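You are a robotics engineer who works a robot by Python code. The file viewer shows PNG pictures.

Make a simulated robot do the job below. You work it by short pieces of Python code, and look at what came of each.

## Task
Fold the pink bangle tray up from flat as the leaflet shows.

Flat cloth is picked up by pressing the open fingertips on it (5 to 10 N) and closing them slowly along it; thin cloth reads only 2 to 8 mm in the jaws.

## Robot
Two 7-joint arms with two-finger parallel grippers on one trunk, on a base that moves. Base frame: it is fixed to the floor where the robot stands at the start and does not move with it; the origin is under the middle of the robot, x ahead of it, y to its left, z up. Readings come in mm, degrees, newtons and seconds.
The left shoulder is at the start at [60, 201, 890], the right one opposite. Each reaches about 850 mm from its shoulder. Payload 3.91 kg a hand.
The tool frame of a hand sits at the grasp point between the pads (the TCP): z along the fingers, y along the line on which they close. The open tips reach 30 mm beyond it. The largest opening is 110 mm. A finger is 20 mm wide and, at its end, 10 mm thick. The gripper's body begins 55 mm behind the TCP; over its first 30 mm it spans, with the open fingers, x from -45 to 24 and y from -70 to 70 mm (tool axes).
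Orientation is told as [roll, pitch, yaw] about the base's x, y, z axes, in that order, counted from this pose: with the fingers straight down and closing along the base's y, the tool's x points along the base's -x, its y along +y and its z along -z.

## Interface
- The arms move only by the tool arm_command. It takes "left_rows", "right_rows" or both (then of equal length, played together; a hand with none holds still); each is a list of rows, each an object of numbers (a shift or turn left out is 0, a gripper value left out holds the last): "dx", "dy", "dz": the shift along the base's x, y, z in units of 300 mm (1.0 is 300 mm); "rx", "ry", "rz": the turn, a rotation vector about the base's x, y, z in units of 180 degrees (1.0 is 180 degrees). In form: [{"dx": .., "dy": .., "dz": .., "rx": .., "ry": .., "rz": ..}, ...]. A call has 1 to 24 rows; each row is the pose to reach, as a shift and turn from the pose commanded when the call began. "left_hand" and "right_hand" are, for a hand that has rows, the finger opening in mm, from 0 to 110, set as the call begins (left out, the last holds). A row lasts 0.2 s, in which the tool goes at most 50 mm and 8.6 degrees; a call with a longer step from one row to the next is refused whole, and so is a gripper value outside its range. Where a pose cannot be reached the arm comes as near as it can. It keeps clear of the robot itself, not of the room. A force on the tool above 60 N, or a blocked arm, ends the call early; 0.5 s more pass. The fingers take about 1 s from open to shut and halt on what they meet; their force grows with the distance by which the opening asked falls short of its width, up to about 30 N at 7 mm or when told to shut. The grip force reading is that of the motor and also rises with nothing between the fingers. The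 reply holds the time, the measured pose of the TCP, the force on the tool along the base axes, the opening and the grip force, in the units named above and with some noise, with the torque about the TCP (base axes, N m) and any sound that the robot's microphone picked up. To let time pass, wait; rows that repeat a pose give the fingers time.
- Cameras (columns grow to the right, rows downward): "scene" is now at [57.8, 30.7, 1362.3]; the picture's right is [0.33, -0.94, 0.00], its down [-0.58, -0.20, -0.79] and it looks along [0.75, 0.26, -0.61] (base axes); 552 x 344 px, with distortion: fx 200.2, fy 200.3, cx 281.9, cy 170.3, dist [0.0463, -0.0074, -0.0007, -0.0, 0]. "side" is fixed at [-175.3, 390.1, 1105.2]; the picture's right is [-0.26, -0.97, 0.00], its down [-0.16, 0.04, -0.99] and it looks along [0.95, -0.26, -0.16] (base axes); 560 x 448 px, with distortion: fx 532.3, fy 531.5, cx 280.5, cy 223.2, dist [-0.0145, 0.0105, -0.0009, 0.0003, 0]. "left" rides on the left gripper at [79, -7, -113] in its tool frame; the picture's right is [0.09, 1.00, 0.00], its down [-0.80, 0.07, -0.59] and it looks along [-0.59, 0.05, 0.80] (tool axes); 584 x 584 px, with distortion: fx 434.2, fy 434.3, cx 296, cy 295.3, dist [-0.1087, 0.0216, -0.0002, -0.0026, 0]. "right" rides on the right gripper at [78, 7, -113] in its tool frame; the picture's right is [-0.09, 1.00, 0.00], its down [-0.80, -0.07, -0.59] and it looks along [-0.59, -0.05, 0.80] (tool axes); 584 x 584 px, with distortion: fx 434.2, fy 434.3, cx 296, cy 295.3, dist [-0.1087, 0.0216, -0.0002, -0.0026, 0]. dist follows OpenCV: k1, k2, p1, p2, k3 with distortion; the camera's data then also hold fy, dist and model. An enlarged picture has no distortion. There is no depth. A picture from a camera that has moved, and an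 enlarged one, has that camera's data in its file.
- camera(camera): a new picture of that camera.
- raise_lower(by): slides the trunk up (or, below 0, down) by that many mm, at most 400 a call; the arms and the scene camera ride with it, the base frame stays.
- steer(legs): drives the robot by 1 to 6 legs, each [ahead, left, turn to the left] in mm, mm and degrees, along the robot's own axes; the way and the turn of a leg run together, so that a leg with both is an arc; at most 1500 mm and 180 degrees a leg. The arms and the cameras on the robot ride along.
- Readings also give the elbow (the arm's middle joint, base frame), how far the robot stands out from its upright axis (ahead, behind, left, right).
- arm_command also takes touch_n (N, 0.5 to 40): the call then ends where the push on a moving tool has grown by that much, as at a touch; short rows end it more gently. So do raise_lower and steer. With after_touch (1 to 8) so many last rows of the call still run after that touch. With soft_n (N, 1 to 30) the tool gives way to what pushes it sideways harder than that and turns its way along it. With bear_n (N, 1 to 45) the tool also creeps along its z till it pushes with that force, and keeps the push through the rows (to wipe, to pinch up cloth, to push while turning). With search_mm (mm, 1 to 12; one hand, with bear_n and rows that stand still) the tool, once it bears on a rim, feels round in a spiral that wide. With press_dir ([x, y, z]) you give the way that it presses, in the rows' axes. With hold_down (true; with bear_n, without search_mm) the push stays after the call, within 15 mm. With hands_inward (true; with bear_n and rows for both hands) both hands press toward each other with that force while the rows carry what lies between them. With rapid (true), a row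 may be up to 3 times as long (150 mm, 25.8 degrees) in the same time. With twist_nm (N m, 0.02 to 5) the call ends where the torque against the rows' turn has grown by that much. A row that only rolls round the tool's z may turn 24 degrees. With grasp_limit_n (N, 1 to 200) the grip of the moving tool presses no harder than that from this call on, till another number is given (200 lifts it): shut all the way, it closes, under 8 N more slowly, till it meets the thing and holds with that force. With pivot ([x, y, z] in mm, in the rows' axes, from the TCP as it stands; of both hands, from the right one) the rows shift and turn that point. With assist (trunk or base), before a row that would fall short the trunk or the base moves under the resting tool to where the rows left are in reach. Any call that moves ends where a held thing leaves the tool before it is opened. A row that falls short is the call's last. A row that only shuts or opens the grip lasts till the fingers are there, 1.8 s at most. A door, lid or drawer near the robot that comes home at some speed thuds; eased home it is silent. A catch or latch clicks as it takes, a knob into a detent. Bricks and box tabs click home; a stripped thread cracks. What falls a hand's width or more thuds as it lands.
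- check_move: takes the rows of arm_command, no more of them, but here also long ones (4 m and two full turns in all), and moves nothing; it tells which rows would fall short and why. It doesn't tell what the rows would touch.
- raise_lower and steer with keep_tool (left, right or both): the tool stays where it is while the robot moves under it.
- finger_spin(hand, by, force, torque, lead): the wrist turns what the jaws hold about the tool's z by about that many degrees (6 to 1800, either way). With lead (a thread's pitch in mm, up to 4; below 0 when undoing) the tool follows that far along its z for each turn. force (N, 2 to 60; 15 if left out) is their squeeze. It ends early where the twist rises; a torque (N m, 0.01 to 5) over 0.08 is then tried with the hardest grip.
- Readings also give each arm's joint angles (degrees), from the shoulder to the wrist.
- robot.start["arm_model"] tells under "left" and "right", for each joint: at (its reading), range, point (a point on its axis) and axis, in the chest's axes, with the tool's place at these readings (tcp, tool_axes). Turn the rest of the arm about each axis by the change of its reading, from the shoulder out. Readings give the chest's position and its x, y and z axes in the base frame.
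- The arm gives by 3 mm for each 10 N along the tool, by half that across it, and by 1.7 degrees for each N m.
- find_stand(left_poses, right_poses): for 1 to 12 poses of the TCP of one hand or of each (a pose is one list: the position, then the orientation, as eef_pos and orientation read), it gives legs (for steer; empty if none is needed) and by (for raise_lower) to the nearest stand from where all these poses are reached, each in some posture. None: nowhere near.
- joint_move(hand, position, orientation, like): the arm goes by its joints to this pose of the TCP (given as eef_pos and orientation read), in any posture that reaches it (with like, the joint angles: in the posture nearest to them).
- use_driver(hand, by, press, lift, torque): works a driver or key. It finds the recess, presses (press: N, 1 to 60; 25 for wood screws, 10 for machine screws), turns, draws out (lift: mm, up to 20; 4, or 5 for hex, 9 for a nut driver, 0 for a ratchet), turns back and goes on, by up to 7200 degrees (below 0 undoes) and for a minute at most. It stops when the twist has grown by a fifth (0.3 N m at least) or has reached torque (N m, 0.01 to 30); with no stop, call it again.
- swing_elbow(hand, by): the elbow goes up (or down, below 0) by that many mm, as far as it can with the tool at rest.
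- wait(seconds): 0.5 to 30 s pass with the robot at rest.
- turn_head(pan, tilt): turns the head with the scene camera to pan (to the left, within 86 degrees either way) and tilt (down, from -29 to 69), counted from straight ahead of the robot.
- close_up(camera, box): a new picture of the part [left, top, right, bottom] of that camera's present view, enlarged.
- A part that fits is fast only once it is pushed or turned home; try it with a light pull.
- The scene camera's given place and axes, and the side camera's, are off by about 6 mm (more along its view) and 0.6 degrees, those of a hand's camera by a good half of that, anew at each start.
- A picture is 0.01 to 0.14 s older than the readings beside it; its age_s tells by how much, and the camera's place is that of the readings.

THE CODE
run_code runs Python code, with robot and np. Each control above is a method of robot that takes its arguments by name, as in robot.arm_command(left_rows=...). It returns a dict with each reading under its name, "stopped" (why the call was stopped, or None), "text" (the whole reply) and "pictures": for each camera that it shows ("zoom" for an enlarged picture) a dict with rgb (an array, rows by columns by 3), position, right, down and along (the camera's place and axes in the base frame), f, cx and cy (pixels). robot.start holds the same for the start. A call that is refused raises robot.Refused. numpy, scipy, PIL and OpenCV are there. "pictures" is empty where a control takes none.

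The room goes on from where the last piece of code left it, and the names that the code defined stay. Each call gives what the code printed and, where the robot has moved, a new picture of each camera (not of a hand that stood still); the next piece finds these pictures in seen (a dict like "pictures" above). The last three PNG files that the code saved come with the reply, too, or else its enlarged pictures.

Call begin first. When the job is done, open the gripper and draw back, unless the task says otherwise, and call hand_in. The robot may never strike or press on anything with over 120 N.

Request:
begin()

```text
The code runs in /workdir/runs/start0.
t: 0.0
left_eef_pos: [325.1, 306.5, 1129.6]
left_orientation: [0.1, 0.0, 0.0]
left_ft_force: [-0.2, 0.0, 0.5]
left_ft_torque: [0.02, -0.01, -0.01]
left_finger_gap: 110.1
left_gripper_force: 0.0
left_joint angles: [-2.8, -3.4, 8.3, 71.3, -21.2, 114.6, 2.6]
left_elbow: [42.9, 318.9, 1207.3]
right_eef_pos: [377.1, -26.4, 1087.3]
right_orientation: [0.0, 0.1, 0.0]
right_ft_force: [0.0, -0.4, -0.1]
right_ft_torque: [0.04, 0.04, 0.01]
right_finger_gap: 109.9
right_gripper_force: 0.2
right_joint angles: [-42.6, 21.6, 1.8, 67.4, -15.3, 104.8, 42.2]
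right_elbow: [151.1, -229.0, 1215.2]
trunk travel left (down, up): [-334.0, 256.0]
robot x, y, heading: [1.5, 2.3, -0.1]
stands out: [429.0, 287.0, 384.0, 309.0]
chest position: [0.8, 0.7, 890.5]
chest axes: [[1.0, 0.0, -0.0012], [0.0, 1.0, -0.0006], [0.0012, 0.0006, 1.0]]
head pan, tilt: [19.1, 37.5]
at 0 s; pictures: scene, right, left, side
```

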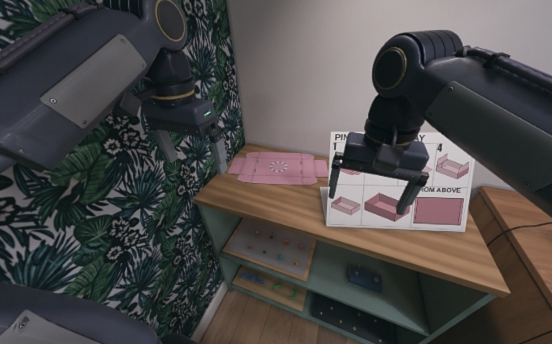

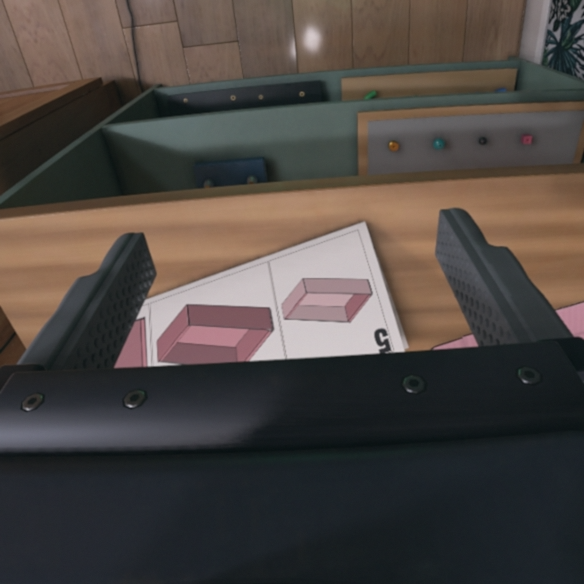

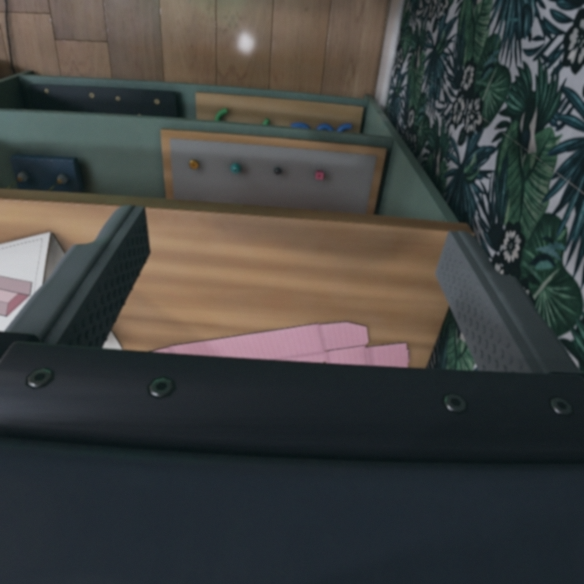

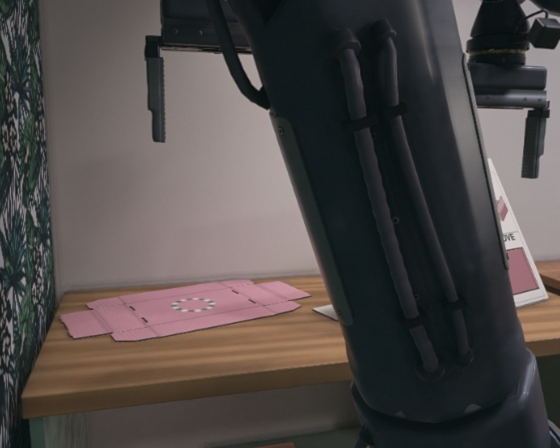

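```python
print(robot.start.keys())
print(robot.start['arm_model'])
for k,v in robot.start['pictures'].items():
    print(k, {a:b for a,b in v.items() if a!='rgb'})
r=robot.close_up(camera='scene', box=[320,120,480,240])
r=robot.close_up(camera='scene', box=[220,135,340,200])
r=robot.close_up(camera='side', box=[40,240,340,380])
```

```text
dict_keys(['stopped', 'text', 't', 'left_eef_pos', 'left_orientation', 'left_ft_force', 'left_ft_torque', 'left_finger_gap', 'left_gripper_force', 'left_joint angles', 'left_elbow', 'right_eef_pos', 'right_orientation', 'right_ft_force', 'right_ft_torque', 'right_finger_gap', 'right_gripper_force', 'right_joint angles', 'right_elbow', 'trunk travel left (down, up)', 'robot x, y, heading', 'stands out', 'chest position', 'chest axes', 'head pan, tilt', 'pictures', 'arm_model'])
{'left': {'at': [-2.82, -3.41, 8.28, 71.26, -21.17, 114.57, 2.61], 'range': [[-129.0, 129.0], [-84.0, 118.0], [-147.0, 147.0], [2.0, 152.0], [-164.0, 164.0], [-115.0, 115.0], [-172.0, 172.0]], 'point': [[59.1, 145.8, -150.8], [59.0, 200.9, 0.4], [52.8, 235.8, 95.4], [38.5, 317.3, 317.1], [129.2, 313.1, 358.7], [321.8, 304.3, 447.1], [321.9, 304.4, 377.1]], 'axis': [[-0.0011, 0.3423, 0.9396], [0.0497, 0.9384, -0.3419], [0.0605, -0.3445, -0.9369], [0.1928, 0.9249, -0.3276], [-0.9081, 0.0416, -0.4168], [0.0454, 0.999, 0.0007], [-0.0011, -0.0007, 1.0]], 'slides': [False, False, False, False, False, False, False], 'tcp': [322.1, 304.4, 242.1], 'tool_axes': [[-1.0, 0.0, -0.0011], [0.0, 1.0, 0.0007], [0.0011, 0.0007, -1.0]]}, 'right': {'at': [-42.62, 21.59, 1.75, 67.44, -15.35, 104.8, 42.18], 'range': [[-129.0, 129.0], [-84.0, 118.0], [-147.0, 147.0], [2.0, 152.0], [-164.0, 164.0], [-115.0, 115.0], [-172.0, 172.0]], 'point': [[59.1, -146.7, -151.0], [59.0, -202.0, 0.2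], [86.3, -210.6, 97.4], [150.1, -230.8, 324.4], [221.6, -166.0, 350.0], [373.5, -28.3, 404.4], [373.6, -28.3, 334.4]], 'axis': [[0.0011, 0.3435, -0.9392], [-0.6774, 0.6911, 0.252], [0.2696, -0.0855, 0.9592], [-0.698, 0.6689, 0.2558], [0.7161, 0.6491, 0.2565], [-0.6716, 0.7409, -0.0001], [0.0009, 0.0008, -1.0]], 'slides': [False, False, False, False, False, False, False], 'tcp': [373.7, -28.2, 199.4], 'tool_axes': [[-1.0, -0.0001, -0.0009], [-0.0001, 1.0, 0.0008], [0.0009, 0.0008, -1.0]]}}
scene {'position': array([  57.8,   30.7, 1362.3]), 'right': array([ 3.27e-01, -9.45e-01,  2.00e-04]), 'down': array([-0.5766, -0.1997, -0.7922]), 'along': array([ 0.7487,  0.2589, -0.6103]), 'f': 200.2, 'cx': 281.9, 'cy': 170.3, 'fy': 200.3, 'dist': array([ 0.0463, -0.0074, -0.0007, -0.    ,  0.    ]), 'model': 'radial', 'age_s': 0.028}
right {'position': array([ 299.4,  -19.8, 1201.4]), 'right': array([ 8.700e-02,  9.962e-01, -4.000e-04]), 'down': array([ 0.8012, -0.0697,  0.5943]), 'along': array([ 0.5921, -0.052 , -0.8042]), 'f': 434.2, 'cx': 296.0, 'cy': 295.3, 'fy': 434.3, 'dist': array([-0.1087,  0.0216, -0.0002, -0.0026,  0.    ]), 'model': 'radial', 'age_s': 0.053}
left {'position': array([ 246.6,  298.7, 1244.1]), 'right': array([-8.610e-02,  9.963e-01, -6.000e-04]), 'down': array([0.8019, 0.0696, 0.5934]), 'along': array([ 0.5912,  0.0506, -0.805 ]), 'f': 434.2, 'cx': 296.0, 'cy': 295.3, 'fy': 434.3, 'dist': array([-0.1087,  0.0216, -0.0002, -0.0026,  0.    ]), 'model': 'radial', 'age_s': 0.036}
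side {'position': array([-175.3,  390.1, 1105.2]), 'right': array([-0.2589, -0.9659,  0.    ]), 'down': array([-0.1587,  0.0425, -0.9864]), 'along': array([ 0.9528, -0.2554, -0.1643]), 'f': 532.3, 'cx': 280.5, 'cy': 223.2, 'fy': 531.5, 'dist': array([-0.0145,  0.0105, -0.0009,  0.0003,  0.    ]), 'model': 'radial', 'age_s': 0.087}
at 0 s; pictures: 002_zoom.png, 003_zoom.png, 004_zoom.png
```

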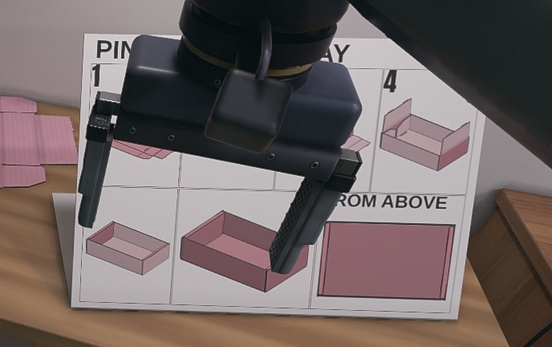

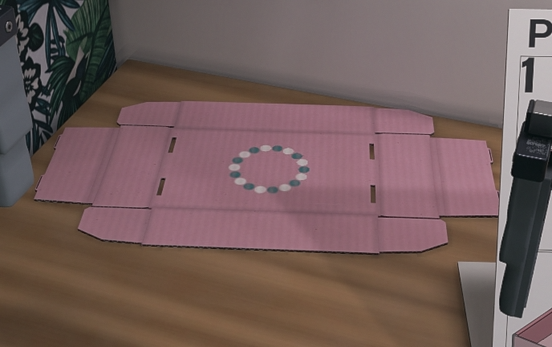

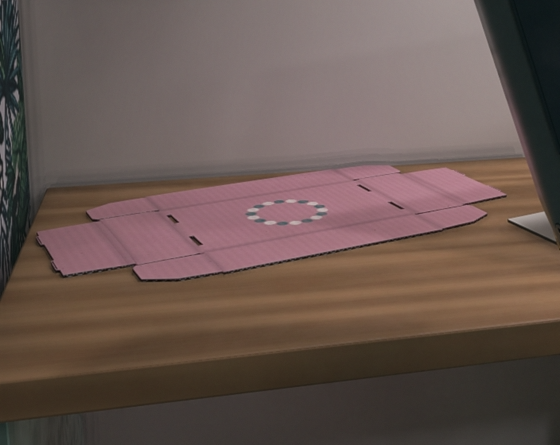

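```python
import numpy as np, cv2
from PIL import Image
from scipy.spatial.transform import Rotation as Rot
R0=np.diag([-1.,1.,-1.])
ST={'r':robot.start}
def upd(r):
    d=dict(ST['r']); d.update({k:v for k,v in r.items() if v is not None or k=='stopped'}); ST['r']=d; return r
def pos(h): return np.array(ST['r'][h+'_eef_pos'],float)
def ori2R(o): return Rot.from_euler('xyz',o,degrees=True).as_matrix()@R0
def R2ori(R): return Rot.from_matrix(R@R0.T).as_euler('xyz',degrees=True)
def rot(h): return ori2R(ST['r'][h+'_orientation'])
def show(r=None):
    r=r or ST['r']
    for h in ('left','right'):
        print(h, r.get(h+'_eef_pos'), r.get(h+'_orientation'),'F',r.get(h+'_ft_force'),'T',r.get(h+'_ft_torque'),'gap',r.get(h+'_finger_gap'),'gf',r.get(h+'_gripper_force'))
    print('stopped:',r.get('stopped'),'t',r.get('t'))
def row(d=(0,0,0),rv=(0,0,0)):
    return dict(dx=d[0]/300,dy=d[1]/300,dz=d[2]/300,rx=rv[0]/180,ry=rv[1]/180,rz=rv[2]/180)
def lin(d,rv=(0,0,0),step=40,astep=7,n=None):
    d=np.array(d,float); rv=np.array(rv,float)
    if n is None: n=int(max(1,np.ceil(np.linalg.norm(d)/step),np.ceil(np.linalg.norm(rv)/astep)))
    return [row(d*(i+1)/n,rv*(i+1)/n) for i in range(n)]
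rows=lin([-90,-250,30])
print(robot.check_move(right_rows=rows)['text'])
r=upd(robot.arm_command(right_rows=rows)); print(r['text'])
r=robot.close_up(camera='scene', box=[320,120,480,240])
```

```text
every row is in reach
t: 2.0
left_eef_pos: [325.0, 306.3, 1130.1]
left_orientation: [0.1, 0.0, 0.0]
left_ft_force: [0.2, 1.0, 0.1]
left_ft_torque: [-0.01, -0.05, 0.04]
left_finger_gap: 110.1
left_gripper_force: 0.1
left_joint angles: [-2.8, -3.3, 8.2, 71.1, -21.2, 114.7, 2.5]
left_elbow: [41.4, 320.4, 1205.9]
right_eef_pos: [285.2, -278.3, 1118.5]
right_orientation: [0.0, 0.1, 0.0]
right_ft_force: [0.7, -0.1, -0.4]
right_ft_torque: [-0.02, 0.03, 0.01]
right_finger_gap: 109.9
right_gripper_force: 0.0
right_joint angles: [-29.1, -10.0, -8.0, 80.9, -22.1, 114.9, 13.0]
right_elbow: [11.0, -343.6, 1194.0]
right joints allow a turn about the tool's z of: [160.0, -180.0]
trunk travel left (down, up): [-334.0, 256.0]
robot x, y, heading: [1.5, 2.3, -0.1]
stands out: [370.0, 287.0, 383.0, 413.0]
chest position: [0.5, 0.3, 890.5]
chest axes: [[1.0, 0.0, -0.0008], [0.0, 1.0, -0.0001], [0.0008, 0.0001, 1.0]]
head pan, tilt: [19.1, 37.5]
at 2 s; pictures: scene, right, side, 007_zoom.png
```

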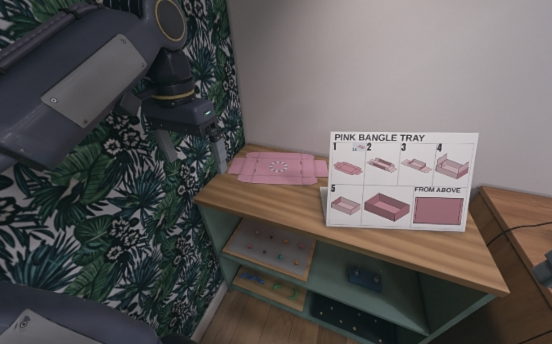

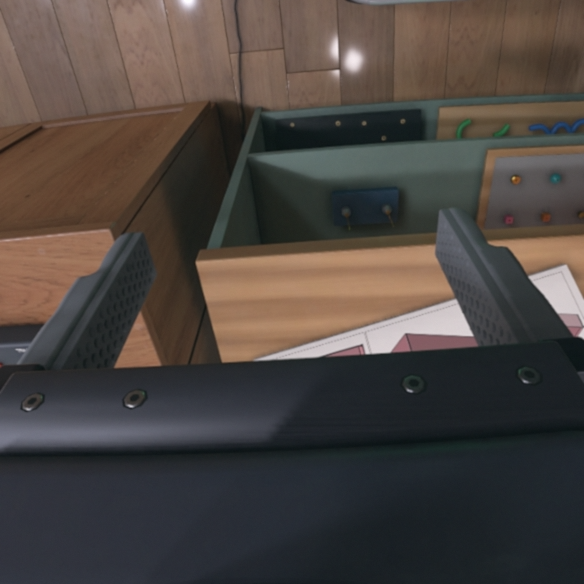

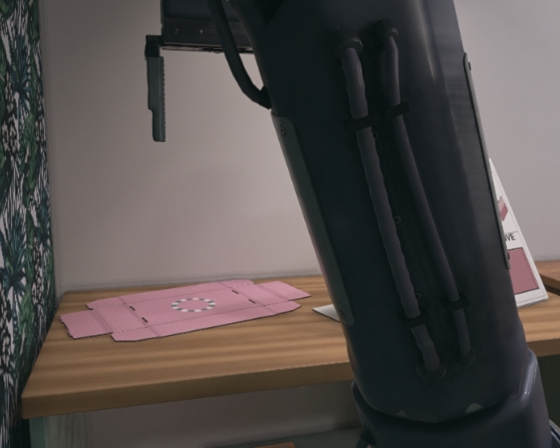

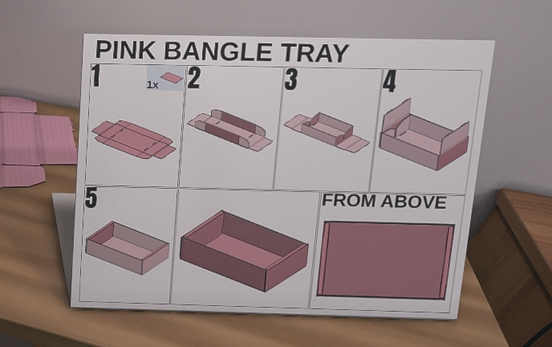

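```python
def zoom(cam,box,name=None,scale=1):
    r=robot.close_up(camera=cam, box=box); p=r['pictures']['zoom']
    if name:
        im=Image.fromarray(p['rgb']); im=im.resize((int(im.width*scale),int(im.height*scale)),Image.LANCZOS); im.save(name)
    return p
zoom('scene',[332,140,402,184],'a.png',2)
zoom('scene',[398,140,478,188],'b.png',2)
zoom('scene',[326,182,416,232],'c.png',2)
```

```text
at 2 s; pictures: a.png, b.png, c.png
```

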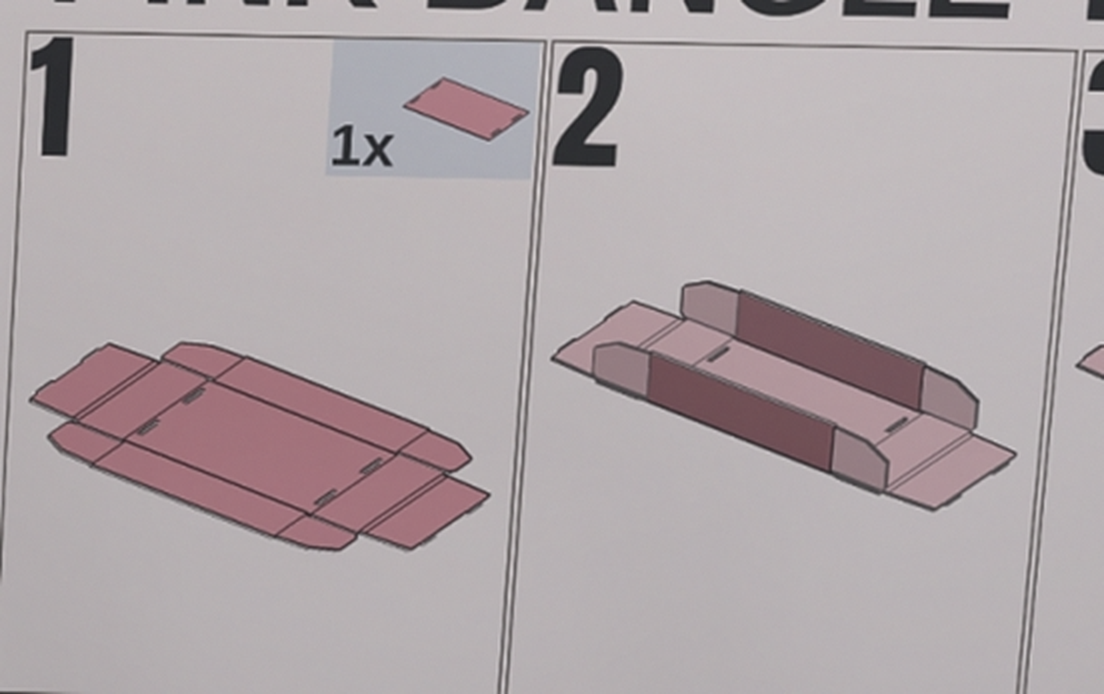

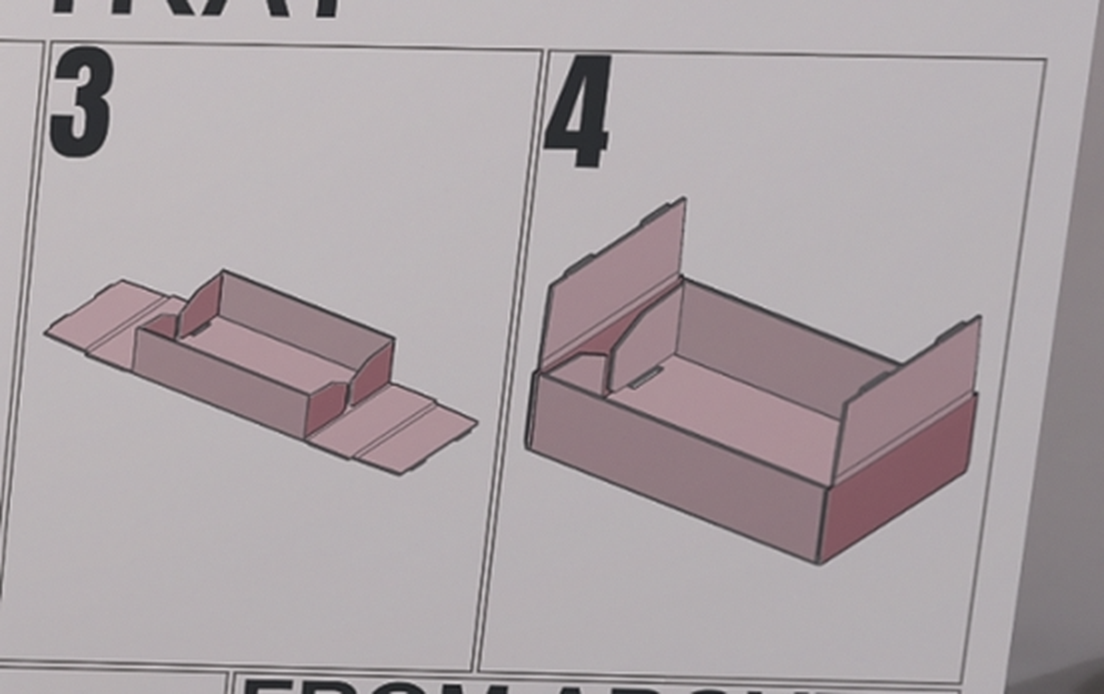

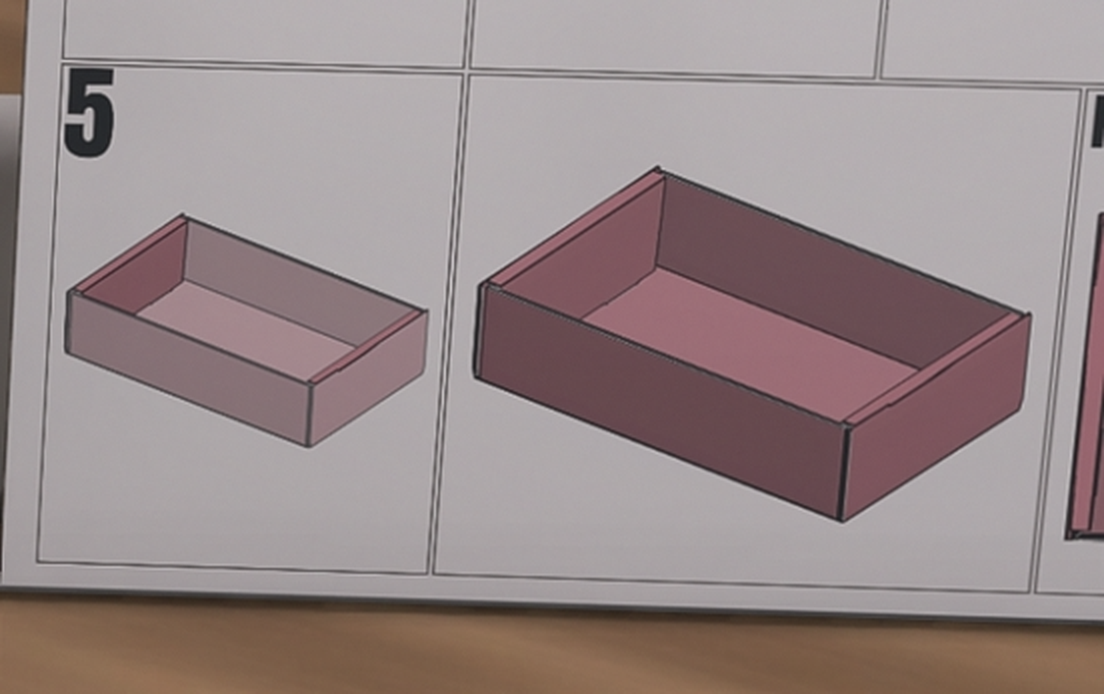

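```python
def ray(p,u,v):
    fy=p.get('fy',p['f'])
    if 'dist' in p and p['dist'] is not None:
        K=np.array([[p['f'],0,p['cx']],[0,fy,p['cy']],[0,0,1.]])
        xy=cv2.undistortPointsIter(np.array([[[u,v]]],float),K,np.array(p['dist'],float),None,None,(cv2.TERM_CRITERIA_COUNT|cv2.TERM_CRITERIA_EPS,50,1e-9))[0,0]
    else: xy=((u-p['cx'])/p['f'],(v-p['cy'])/fy)
    d=xy[0]*np.array(p['right'])+xy[1]*np.array(p['down'])+np.array(p['along'])
    return np.array(p['position'],float),d/np.linalg.norm(d)
def onz(p,u,v,z):
    o,d=ray(p,u,v); return o+d*(z-o[2])/d[2]
def proj(p,X):
    X=np.atleast_2d(np.array(X,float))-np.array(p['position'])
    c=np.stack([X@np.array(p['right']),X@np.array(p['down']),X@np.array(p['along'])],1)
    fy=p.get('fy',p['f']); K=np.array([[p['f'],0,p['cx']],[0,fy,p['cy']],[0,0,1.]])
    dist=np.array(p['dist'],float) if p.get('dist') is not None else np.zeros(5)
    return cv2.projectPoints(c,np.zeros(3),np.zeros(3),K,dist)[0][:,0]
def tri(*obs):
    A=np.zeros((3,3));b=np.zeros(3);rs=[]
    for p,u,v in obs:
        o,d=ray(p,u,v); M=np.eye(3)-np.outer(d,d); A+=M;b+=M@o; rs.append((o,M))
    X=np.linalg.solve(A,b); return X,[round(float(np.linalg.norm(M@(X-o))),1) for o,M in rs]
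np.set_printoptions(precision=1,suppress=True)
z1=zoom('scene',[220,135,340,200]); z2=zoom('side',[40,240,340,380])
print({a:b for a,b in z1.items() if a!='rgb'})
pts={'slotLF':((173,145),(173,218)),'slotLN':((161,186),(196,240)),'slotRF':((372,151),(364,187)),'slotRN':((373,194),(396,205)),'ring':((269,169),(287,213)),'Lnear':((34,201),(63,276)),'Lfar':((63,127),(38,232)),'tablecornerLF':((128,60),(47,188))}
for k,(a,b) in pts.items(): print(k,tri((z1,*a),(z2,*b)))
```

```text
{'position': array([  57.3,   29.9, 1362.3]), 'right': array([ 0.3, -0.9, -0. ]), 'down': array([-0.6, -0.2, -0.8]), 'along': array([ 0.7,  0.3, -0.6]), 'f': 924.3, 'cx': 284.6, 'cy': 186.0, 'age_s': 0.047}
slotLF (array([784.4, 408.9, 795.3]), [1.6, 1.6])
slotLN (array([712.6, 388.8, 796.5]), [0.9, 0.9])
slotRF (array([852.6, 208. , 789.9]), [3.2, 3.2])
slotRN (array([779.9, 187.8, 790.4]), [3.2, 3.2])
ring (array([782.6, 299.3, 791.4]), [1.9, 1.9])
Lnear (array([647.7, 495. , 798.3]), [0.8, 0.8])
Lfar (array([768.1, 530.5, 799.5]), [0.9, 0.9])
tablecornerLF (array([940.7, 542. , 789.9]), [2.0, 2.0])
at 2 s; pictures: 012_zoom.png, 013_zoom.png
```

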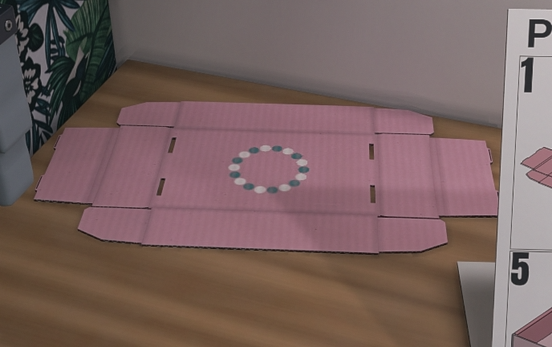

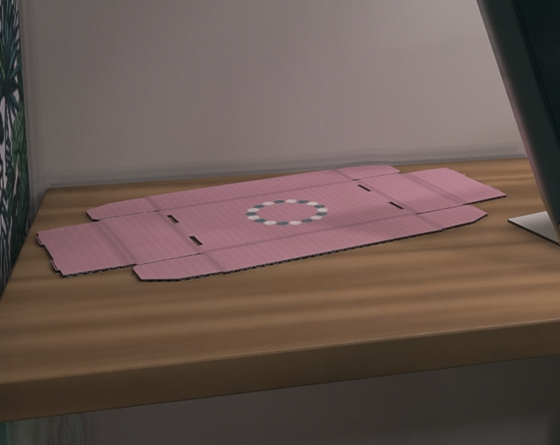

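```python
def ortho(p,z,xr,yr,s=1.0,grid=100,name=None,T=None):
    # image up = +x, left = +y
    xs=np.arange(xr[1],xr[0],-1/s); ys=np.arange(yr[1],yr[0],-1/s)
    Xg,Yg=np.meshgrid(xs,ys,indexing='ij')
    P=np.stack([Xg.ravel(),Yg.ravel(),np.full(Xg.size,z)],1)
    if T is not None: P=T(P)
    uv=proj(p,P).reshape(*Xg.shape,2).astype(np.float32)
    front=((P-np.array(p['position']))@np.array(p['along'])>0).reshape(Xg.shape)
    im=cv2.remap(np.ascontiguousarray(p['rgb']),uv[...,0],uv[...,1],cv2.INTER_CUBIC); im[~front]=0
    if grid:
        ov=im.copy()
        for x in np.arange(np.ceil(xr[0]/grid)*grid,xr[1],grid):
            v=int(round((xr[1]-x)*s)); cv2.line(ov,(0,v),(im.shape[1],v),(255,255,0),1); cv2.putText(im,str(int(x)),(2,v-2),0,0.4,(255,255,0),1);cv2.putText(ov,str(int(x)),(2,v-2),0,0.4,(255,255,0),1)
        for y in np.arange(np.ceil(yr[0]/grid)*grid,yr[1],grid):
            u=int(round((yr[1]-y)*s)); cv2.line(ov,(u,0),(u,im.shape[0]),(255,255,0),1); cv2.putText(im,str(int(y)),(u+2,12),0,0.4,(255,255,0),1);cv2.putText(ov,str(int(y)),(u+2,12),0,0.4,(255,255,0),1)
        im=cv2.addWeighted(im,0.7,ov,0.3,0)
    if name: Image.fromarray(im).save(name)
    return im
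sc=robot.camera(camera='scene')['pictures']['scene']
ortho(sc,791,(350,1100),(-700,750),0.8,name='a.png')
ortho(z1,793,(550,1000),(0,620),1.8,grid=50,name='b.png')
for n,uv in dict(leafBL=(326,226),leafBR=(465,232),tFL=(193,197),tFR=(510,292)).items(): print(n,onz(sc,*uv,791))
```

```text
leafBL [512.8  27.9 791. ]
leafBR [ 641.8 -399.2  791. ]
tFL [480.1 548.6 791. ]
tFR [ 468.8 -440.2  791. ]
at 2 s; pictures: a.png, b.png
```

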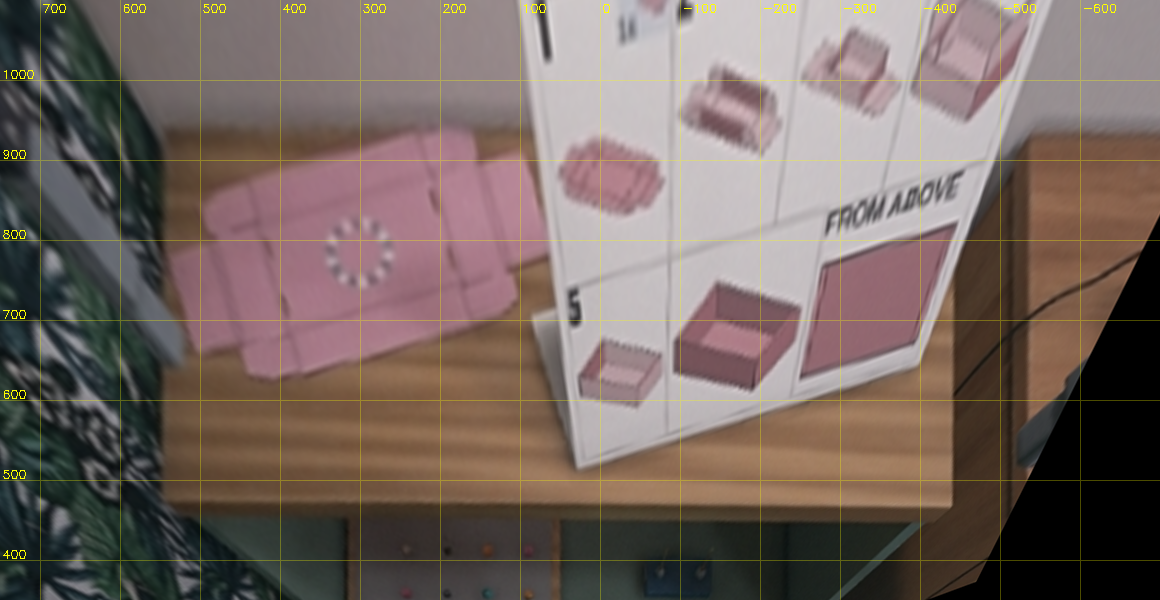

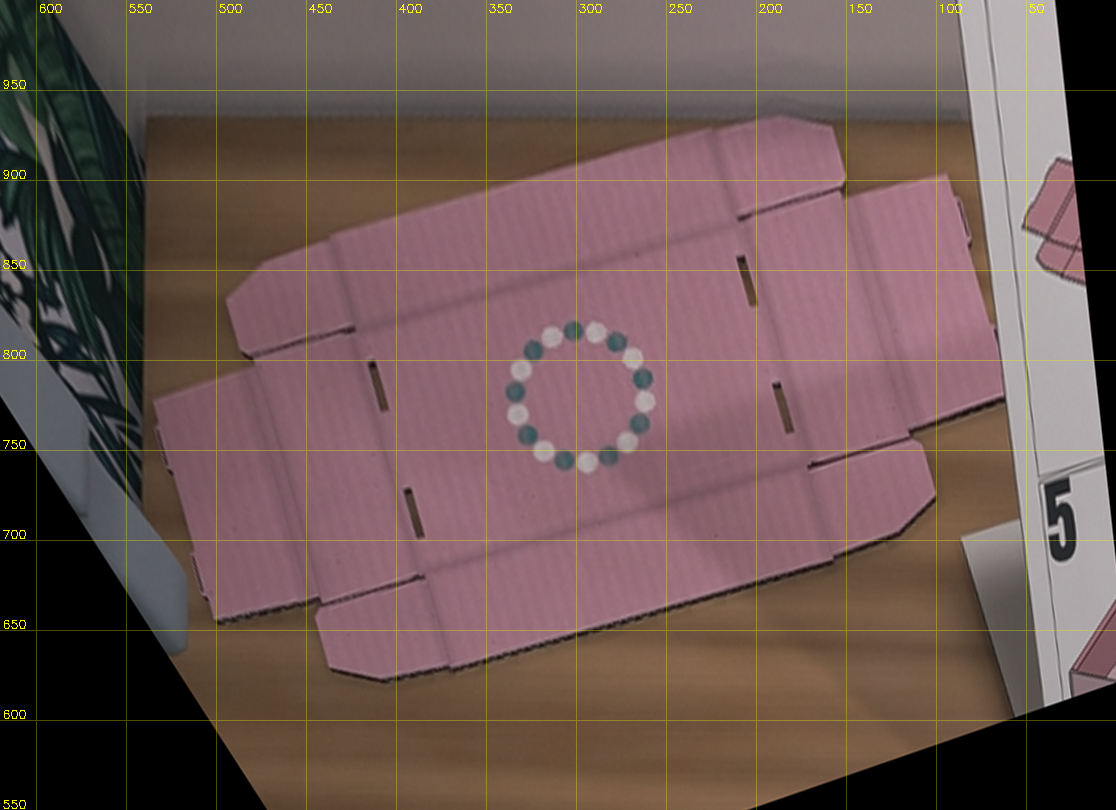

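```python
def save(p,name,scale=1):
    im=Image.fromarray(p['rgb'] if isinstance(p,dict) else p)
    if scale!=1: im=im.resize((int(im.width*scale),int(im.height*scale)),Image.LANCZOS)
    im.save(name)
upd(robot.turn_head(pan=0,tilt=69)); pA=robot.camera(camera='scene')['pictures']['scene']; save(pA,'a.png',2)
upd(robot.turn_head(pan=75,tilt=55)); pB=robot.camera(camera='scene')['pictures']['scene']; save(pB,'b.png',2)
upd(robot.turn_head(pan=-70,tilt=55)); pC=robot.camera(camera='scene')['pictures']['scene']; save(pC,'c.png',2)
upd(robot.turn_head(pan=19,tilt=40))
```

```text
at 10 s; pictures: scene, side, a.png, b.png, c.png
```

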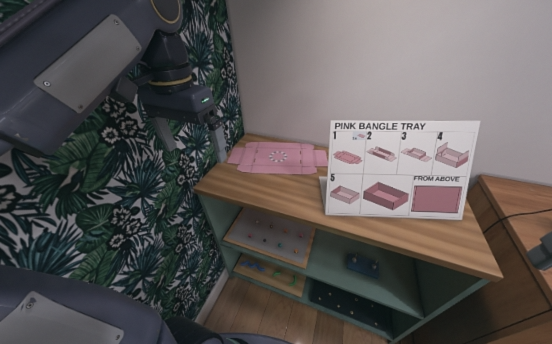

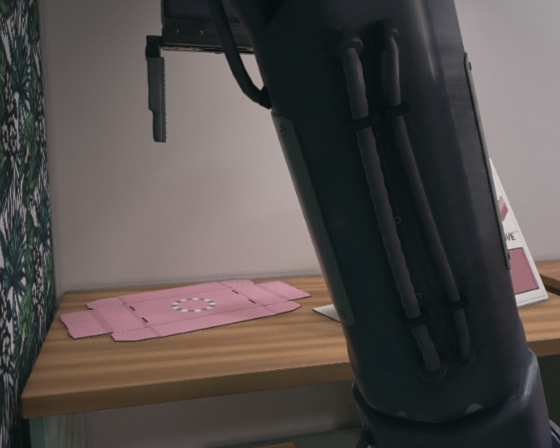

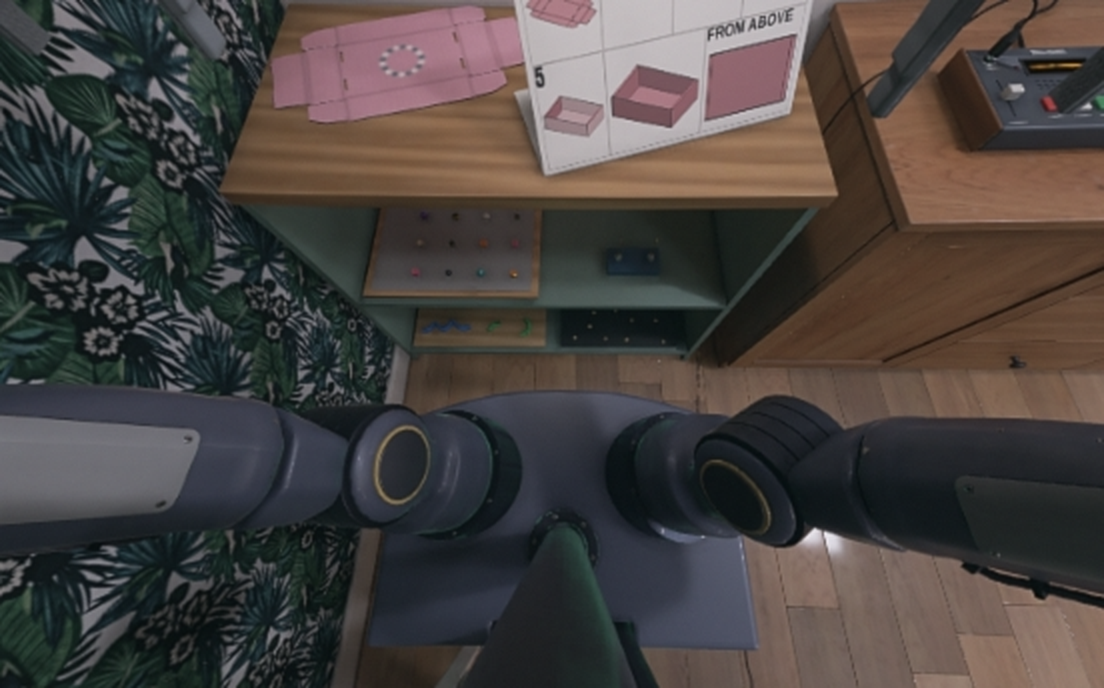

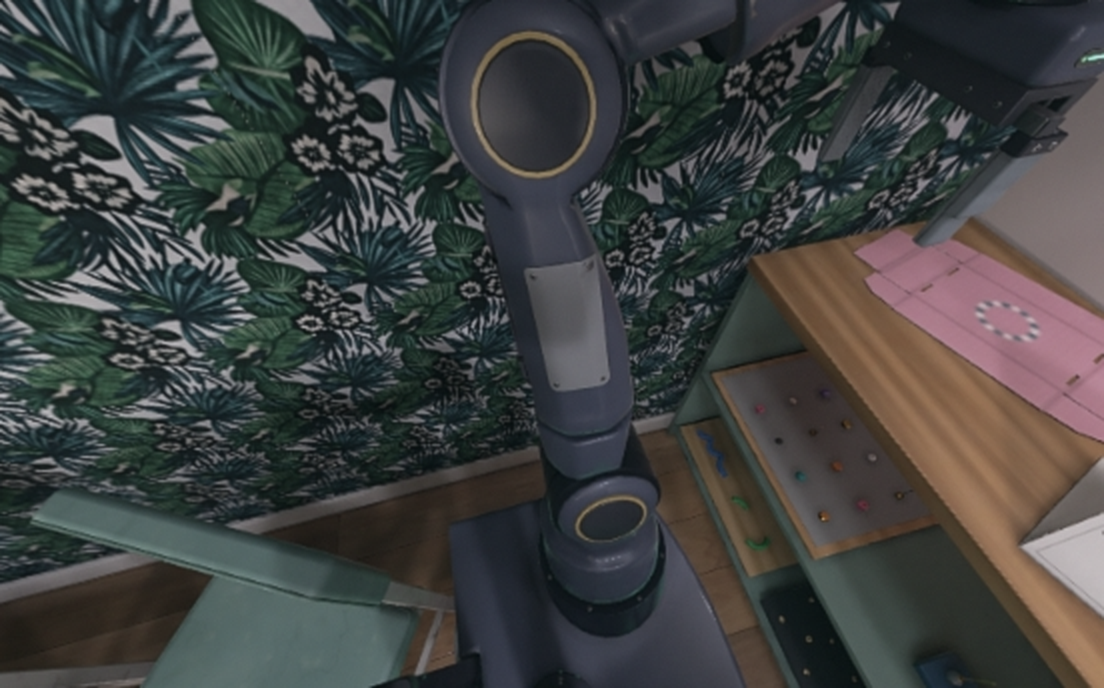

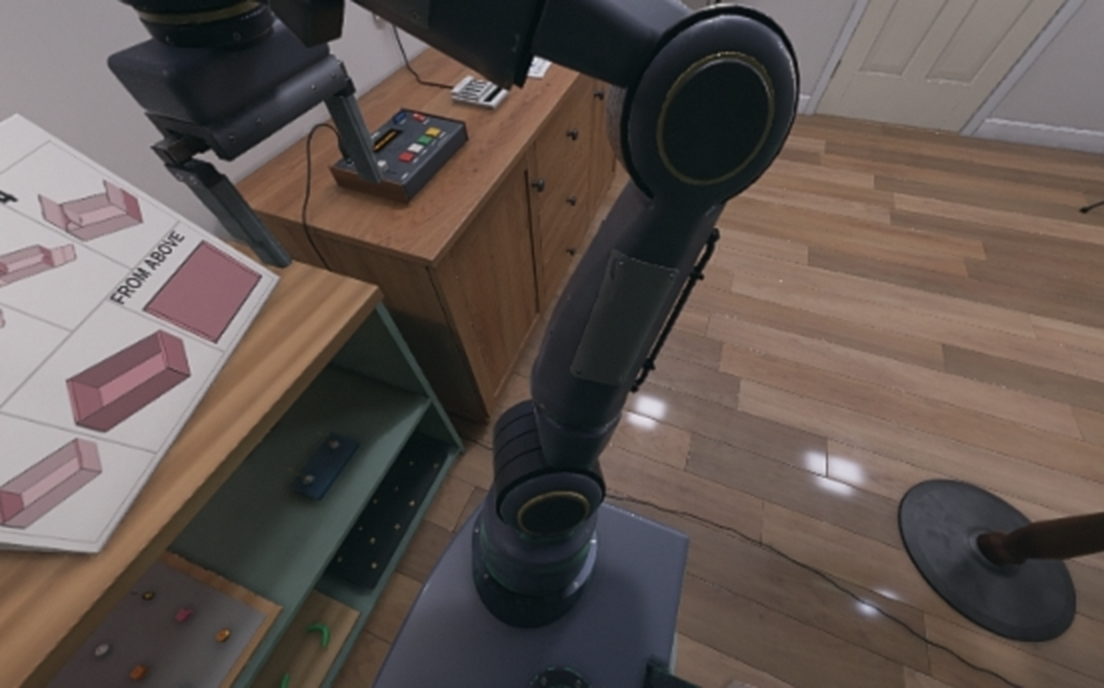

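```python
for n,(p,u,v,z) in dict(sk1=(pB,350,512,0),sk2=(pB,660,430,0),sk3=(pB,20,600,0),sk4=(pA,368,640,0),sk5=(pA,405,380,0),sbL=(pA,412,355,0),sbR=(pA,690,358,0),
   tFL=(pA,222,190,791),tFR=(pA,836,196,791),chairleg=(pB,445,615,0),chairseat=(pB,420,610,450),chairback=(pB,390,585,450),
   platF=(pA,565,392,700),platBL=(pA,370,645,700),platBR=(pA,757,648,700),platL=(pB,450,522,700)).items():
    print(n,onz(p,u/2,v/2,z))
print(tri((pA,370/2,645/2),(pB,450/2,522/2)))
print(pA['position'],pB['position'],pC['position'])
# leaflet top corners
sd=robot.camera(camera='side')['pictures']['side']
o,d=ray(sc,331,131); print(o,d)
print('leaf TR',tri((sc,479,133),(sd,490,158)))
print('leaf BR',tri((sc,465,232),(sd,548,297)))
```

```text
sk1 [-574.1  525.     0. ]
sk2 [459.3 521.7   0. ]
sk3 [-1401.4   533.5     0. ]
sk4 [-317.9  524.3    0. ]
sk5 [400.1 538.3   0. ]
sbL [489.6 527.4   0. ]
sbR [ 479.8 -436.7    0. ]
tFL [493.2 547.9 791. ]
tFR [ 485.2 -436.7  791. ]
chairleg [-314.7  183.9    0. ]
chairseat [-254.8  166.1  450. ]
chairback [-306.6  220.1  450. ]
platF [183.8  -1.6 700. ]
platBL [-139.  243.  700.]
platBR [-141.4 -241.8  700. ]
platL [-138.8  235.1  700. ]
(array([-127.6,  223.7,  747.6]), [1.7, 1.7])
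[  29.2    0.1 1320.7] [  -9.5   73.  1336.9] [  -3.1  -71.  1336.9]
[  57.3   29.9 1362.3] [ 0.9  0.1 -0.4]
leaf TR (array([ 843.5, -369.5, 1050.9]), [7.9, 7.9])
leaf BR (array([ 662.5, -398.5,  782.7]), [13.3, 13.3])
at 10 s; pictures: none, as the robot has not moved
```

```python
def slerp_rows(h,P=None,R=None,step=40,astep=7.5,n=None):
    d=np.zeros(3) if P is None else np.array(P,float)-pos(h)
    rv=np.zeros(3) if R is None else Rot.from_matrix(R@rot(h).T).as_rotvec(degrees=True)
    return lin(d,rv,step,astep,n)
rows=lin([40,-60,0],[0,0,150])
print(robot.check_move(right_rows=rows)['text'])
rows2=lin([40,-60,0],[0,0,-170])
print(robot.check_move(right_rows=rows2)['text'])
```

```text
every row is in reach
Traceback (most recent call last):
  File "code8", line 9, in <module>
    print(robot.check_move(right_rows=rows2)['text'])
          ~~~~~~~~~~~~~~~~^^^^^^^^^^^^^^^^^^
Refused: the rows must be a list of 1 to 24 entries
at 10 s; pictures: scene, side
```

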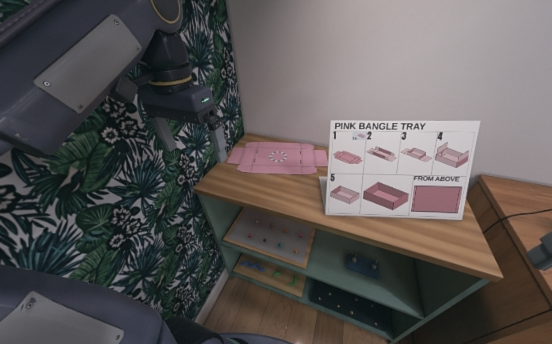

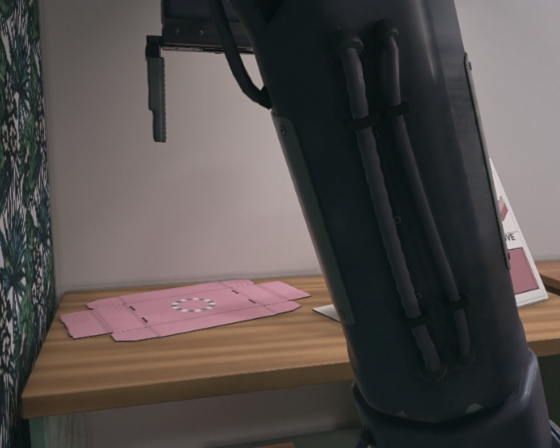

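```python
r=upd(robot.arm_command(right_rows=lin([70,-60,0],[0,0,140]))); print(r['text'])
```

```text
t: 15.2
left_eef_pos: [325.5, 304.7, 1128.8]
left_orientation: [0.1, 0.0, 0.0]
left_ft_force: [-0.1, 1.0, -0.9]
left_ft_torque: [0.0, 0.02, -0.02]
left_finger_gap: 110.1
left_gripper_force: 0.0
left_joint angles: [-2.8, -3.4, 8.3, 71.3, -21.1, 114.6, 2.6]
left_elbow: [39.1, 319.7, 1206.6]
right_eef_pos: [354.8, -337.8, 1118.0]
right_orientation: [-0.2, -0.2, 140.0]
right_ft_force: [-0.6, 0.7, -1.2]
right_ft_torque: [-0.02, 0.0, 0.0]
right_finger_gap: 109.9
right_gripper_force: 0.0
right_joint angles: [-26.6, 0.8, -23.2, 67.3, -21.0, 111.6, -144.5]
right_elbow: [63.0, -317.1, 1209.0]
right joints allow a turn about the tool's z of: [310.0, -20.0]
trunk travel left (down, up): [-334.0, 256.0]
robot x, y, heading: [1.5, 2.3, -0.1]
stands out: [435.0, 287.0, 383.0, 419.0]
chest position: [1.1, 1.0, 889.3]
chest axes: [[1.0, 0.0, -0.001], [0.0, 1.0, 0.0001], [0.001, -0.0001, 1.0]]
head pan, tilt: [19.0, 40.1]
at 15 s; pictures: scene, right, side
```

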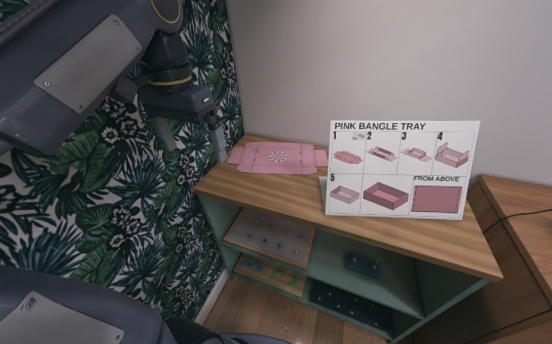

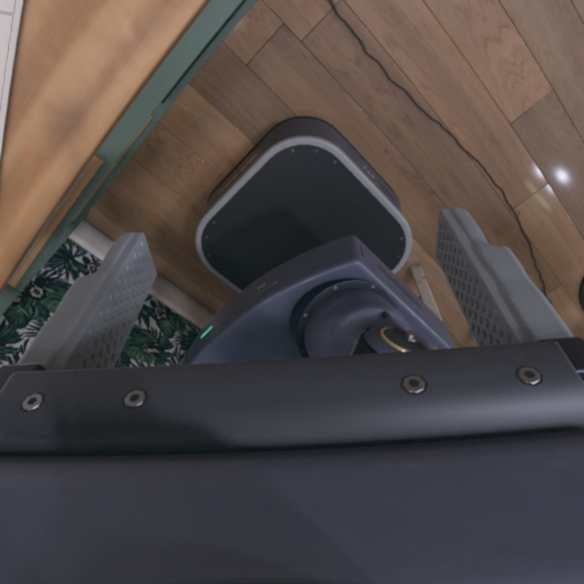

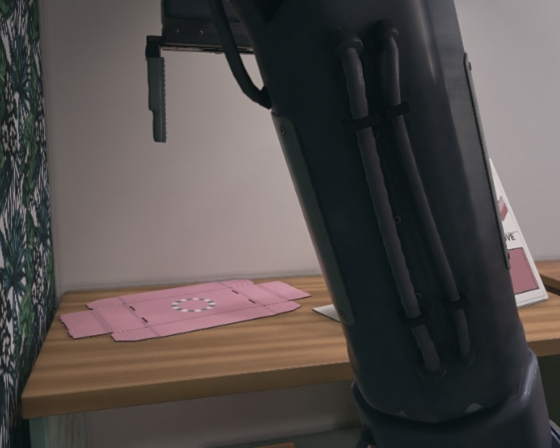

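```python
pr=seen['right']
a=ortho(pr,250,(-400,500),(-450,450),0.6); b=ortho(pr,30,(-400,500),(-450,450),0.6)
save(np.hstack([a,b]),'a.png')
AM=robot.start['arm_model']
def fk(h,q,chest=None,caxes=None):
    m=AM[h]; Rc=np.eye(3); tc=np.zeros(3); pts=[]; axs=[]
    for i in range(7):
        p=np.array(m['point'][i]); a=np.array(m['axis'][i]); a=a/np.linalg.norm(a)
        pts.append(Rc@p+tc); axs.append(Rc@a)
        Ri=Rot.from_rotvec(a*np.radians(q[i]-m['at'][i])).as_matrix()
        tc=Rc@(p-Ri@p)+tc; Rc=Rc@Ri
    tcp=Rc@np.array(m['tcp'])+tc; Rt=Rc@np.array(m['tool_axes']).T
    if chest is None: chest=np.array(ST['r']['chest position']); caxes=np.array(ST['r']['chest axes']).T
    return caxes@tcp+chest, caxes@Rt, np.array(pts)@caxes.T+chest, np.array(axs)@caxes.T
for h in ('left','right'):
    t,Rt,pts,_=fk(h,ST['r'][h+'_joint angles']); print(h,t,R2ori(Rt),pos(h)); print(pts)
```

```text
left [ 323.3  305.1 1130.9] [-0.   0.1 -0.1] [ 325.5  304.7 1128.8]
[[  60.   146.8  738.5]
 [  60.1  201.9  889.7]
 [  54.   236.8  984.7]
 [  40.   318.3 1206.4]
 [ 130.7  314.  1247.8]
 [ 323.5  305.1 1335.9]
 [ 323.4  305.2 1265.9]]
right [ 353.8 -337.5 1118.3] [ -0.4  -0.  140. ] [ 354.8 -337.8 1118. ]
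[[  60.  -145.7  738.2]
 [  60.1 -201.   889.4]
 [  61.3 -235.2  984.8]
 [  64.3 -315.1 1207.5]
 [ 156.7 -322.6 1244.6]
 [ 353.  -338.5 1323.3]
 [ 353.2 -338.2 1253.3]]
at 15 s; pictures: a.png
```

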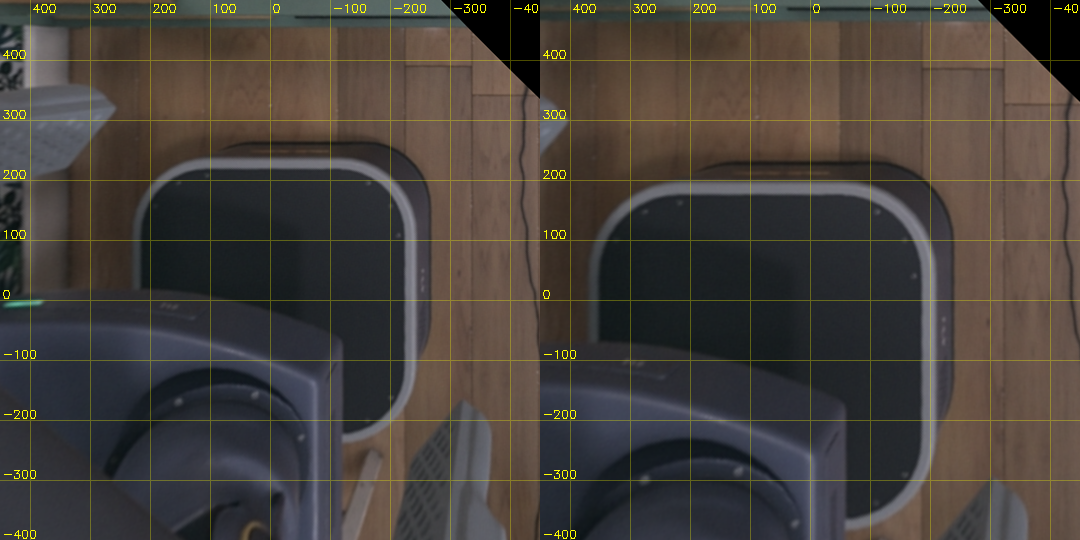

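```python
def both(lr,rr):
    n=max(len(lr),len(rr)); return lr+[lr[-1]]*(n-len(lr)), rr+[rr[-1]]*(n-len(rr))
r=upd(robot.raise_lower(by=100))
lr=slerp_rows('left',[380,170,1200],ori2R([0,0,0]),n=20); rr=slerp_rows('right',[380,-170,1200],ori2R([0,0,0]),n=20)
print(robot.check_move(left_rows=lr,right_rows=rr)['text'])
r=upd(robot.arm_command(left_rows=lr,right_rows=rr)); print(r['text'])
r=upd(robot.steer(legs=[[130,70,0],[0,0,20]])); print(r['text'])
upd(robot.turn_head(pan=5,tilt=50))
```

```text
every row is in reach
t: 22.1
left_eef_pos: [377.4, 170.5, 1201.5]
left_orientation: [0.1, 0.0, 0.0]
left_ft_force: [0.5, 0.4, -0.1]
left_ft_torque: [-0.02, 0.0, 0.01]
left_finger_gap: 110.1
left_gripper_force: 0.1
left_joint angles: [-13.9, 9.1, 17.7, 72.4, -20.8, 108.7, 26.6]
left_elbow: [109.6, 305.5, 1307.0]
right_eef_pos: [379.7, -170.7, 1200.3]
right_orientation: [0.1, 0.1, 0.0]
right_ft_force: [-0.2, 0.0, -0.4]
right_ft_torque: [0.01, -0.02, 0.01]
right_finger_gap: 109.9
right_gripper_force: 0.1
right_joint angles: [-46.0, 9.6, -21.7, 72.3, -15.2, 106.6, 20.9]
right_elbow: [99.4, -276.1, 1316.6]
left joints allow a turn about the tool's z of: [200.0, -150.0]
right joints allow a turn about the tool's z of: [200.0, -190.0]
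trunk travel left (down, up): [-434.0, 156.0]
robot x, y, heading: [1.5, 2.3, -0.1]
stands out: [428.0, 287.0, 382.0, 350.0]
chest position: [0.4, 0.4, 990.1]
chest axes: [[1.0, 0.0, -0.0012], [0.0, 1.0, -0.0001], [0.0012, 0.0001, 1.0]]
head pan, tilt: [19.0, 40.1]
t: 24.5
left_eef_pos: [427.2, 360.5, 1201.3]
left_orientation: [-0.1, 0.2, 20.1]
left_ft_force: [0.8, 0.3, -0.5]
left_ft_torque: [0.01, 0.01, -0.02]
left_finger_gap: 110.1
left_gripper_force: 0.0
left_joint angles: [-13.9, 9.1, 17.7, 72.4, -20.8, 108.6, 26.6]
left_elbow: [133.4, 392.3, 1308.5]
right_eef_pos: [547.1, 41.5, 1199.0]
right_orientation: [0.1, 0.1, 20.1]
right_ft_force: [0.8, 0.7, -0.9]
right_ft_torque: [0.02, 0.02, 0.0]
right_finger_gap: 109.9
right_gripper_force: 0.1
right_joint angles: [-45.9, 9.7, -21.7, 72.3, -15.2, 106.6, 20.9]
right_elbow: [320.7, -157.4, 1315.6]
trunk travel left (down, up): [-433.0, 157.0]
robot x, y, heading: [131.2, 67.8, 20.2]
stands out: [429.0, 287.0, 382.0, 350.0]
chest position: [132.5, 69.8, 988.9]
chest axes: [[0.939, 0.344, -0.0016], [-0.344, 0.939, 0.0], [0.0015, 0.0005, 1.0]]
head pan, tilt: [19.0, 40.1]
at 26 s; pictures: scene, right, left, side
```

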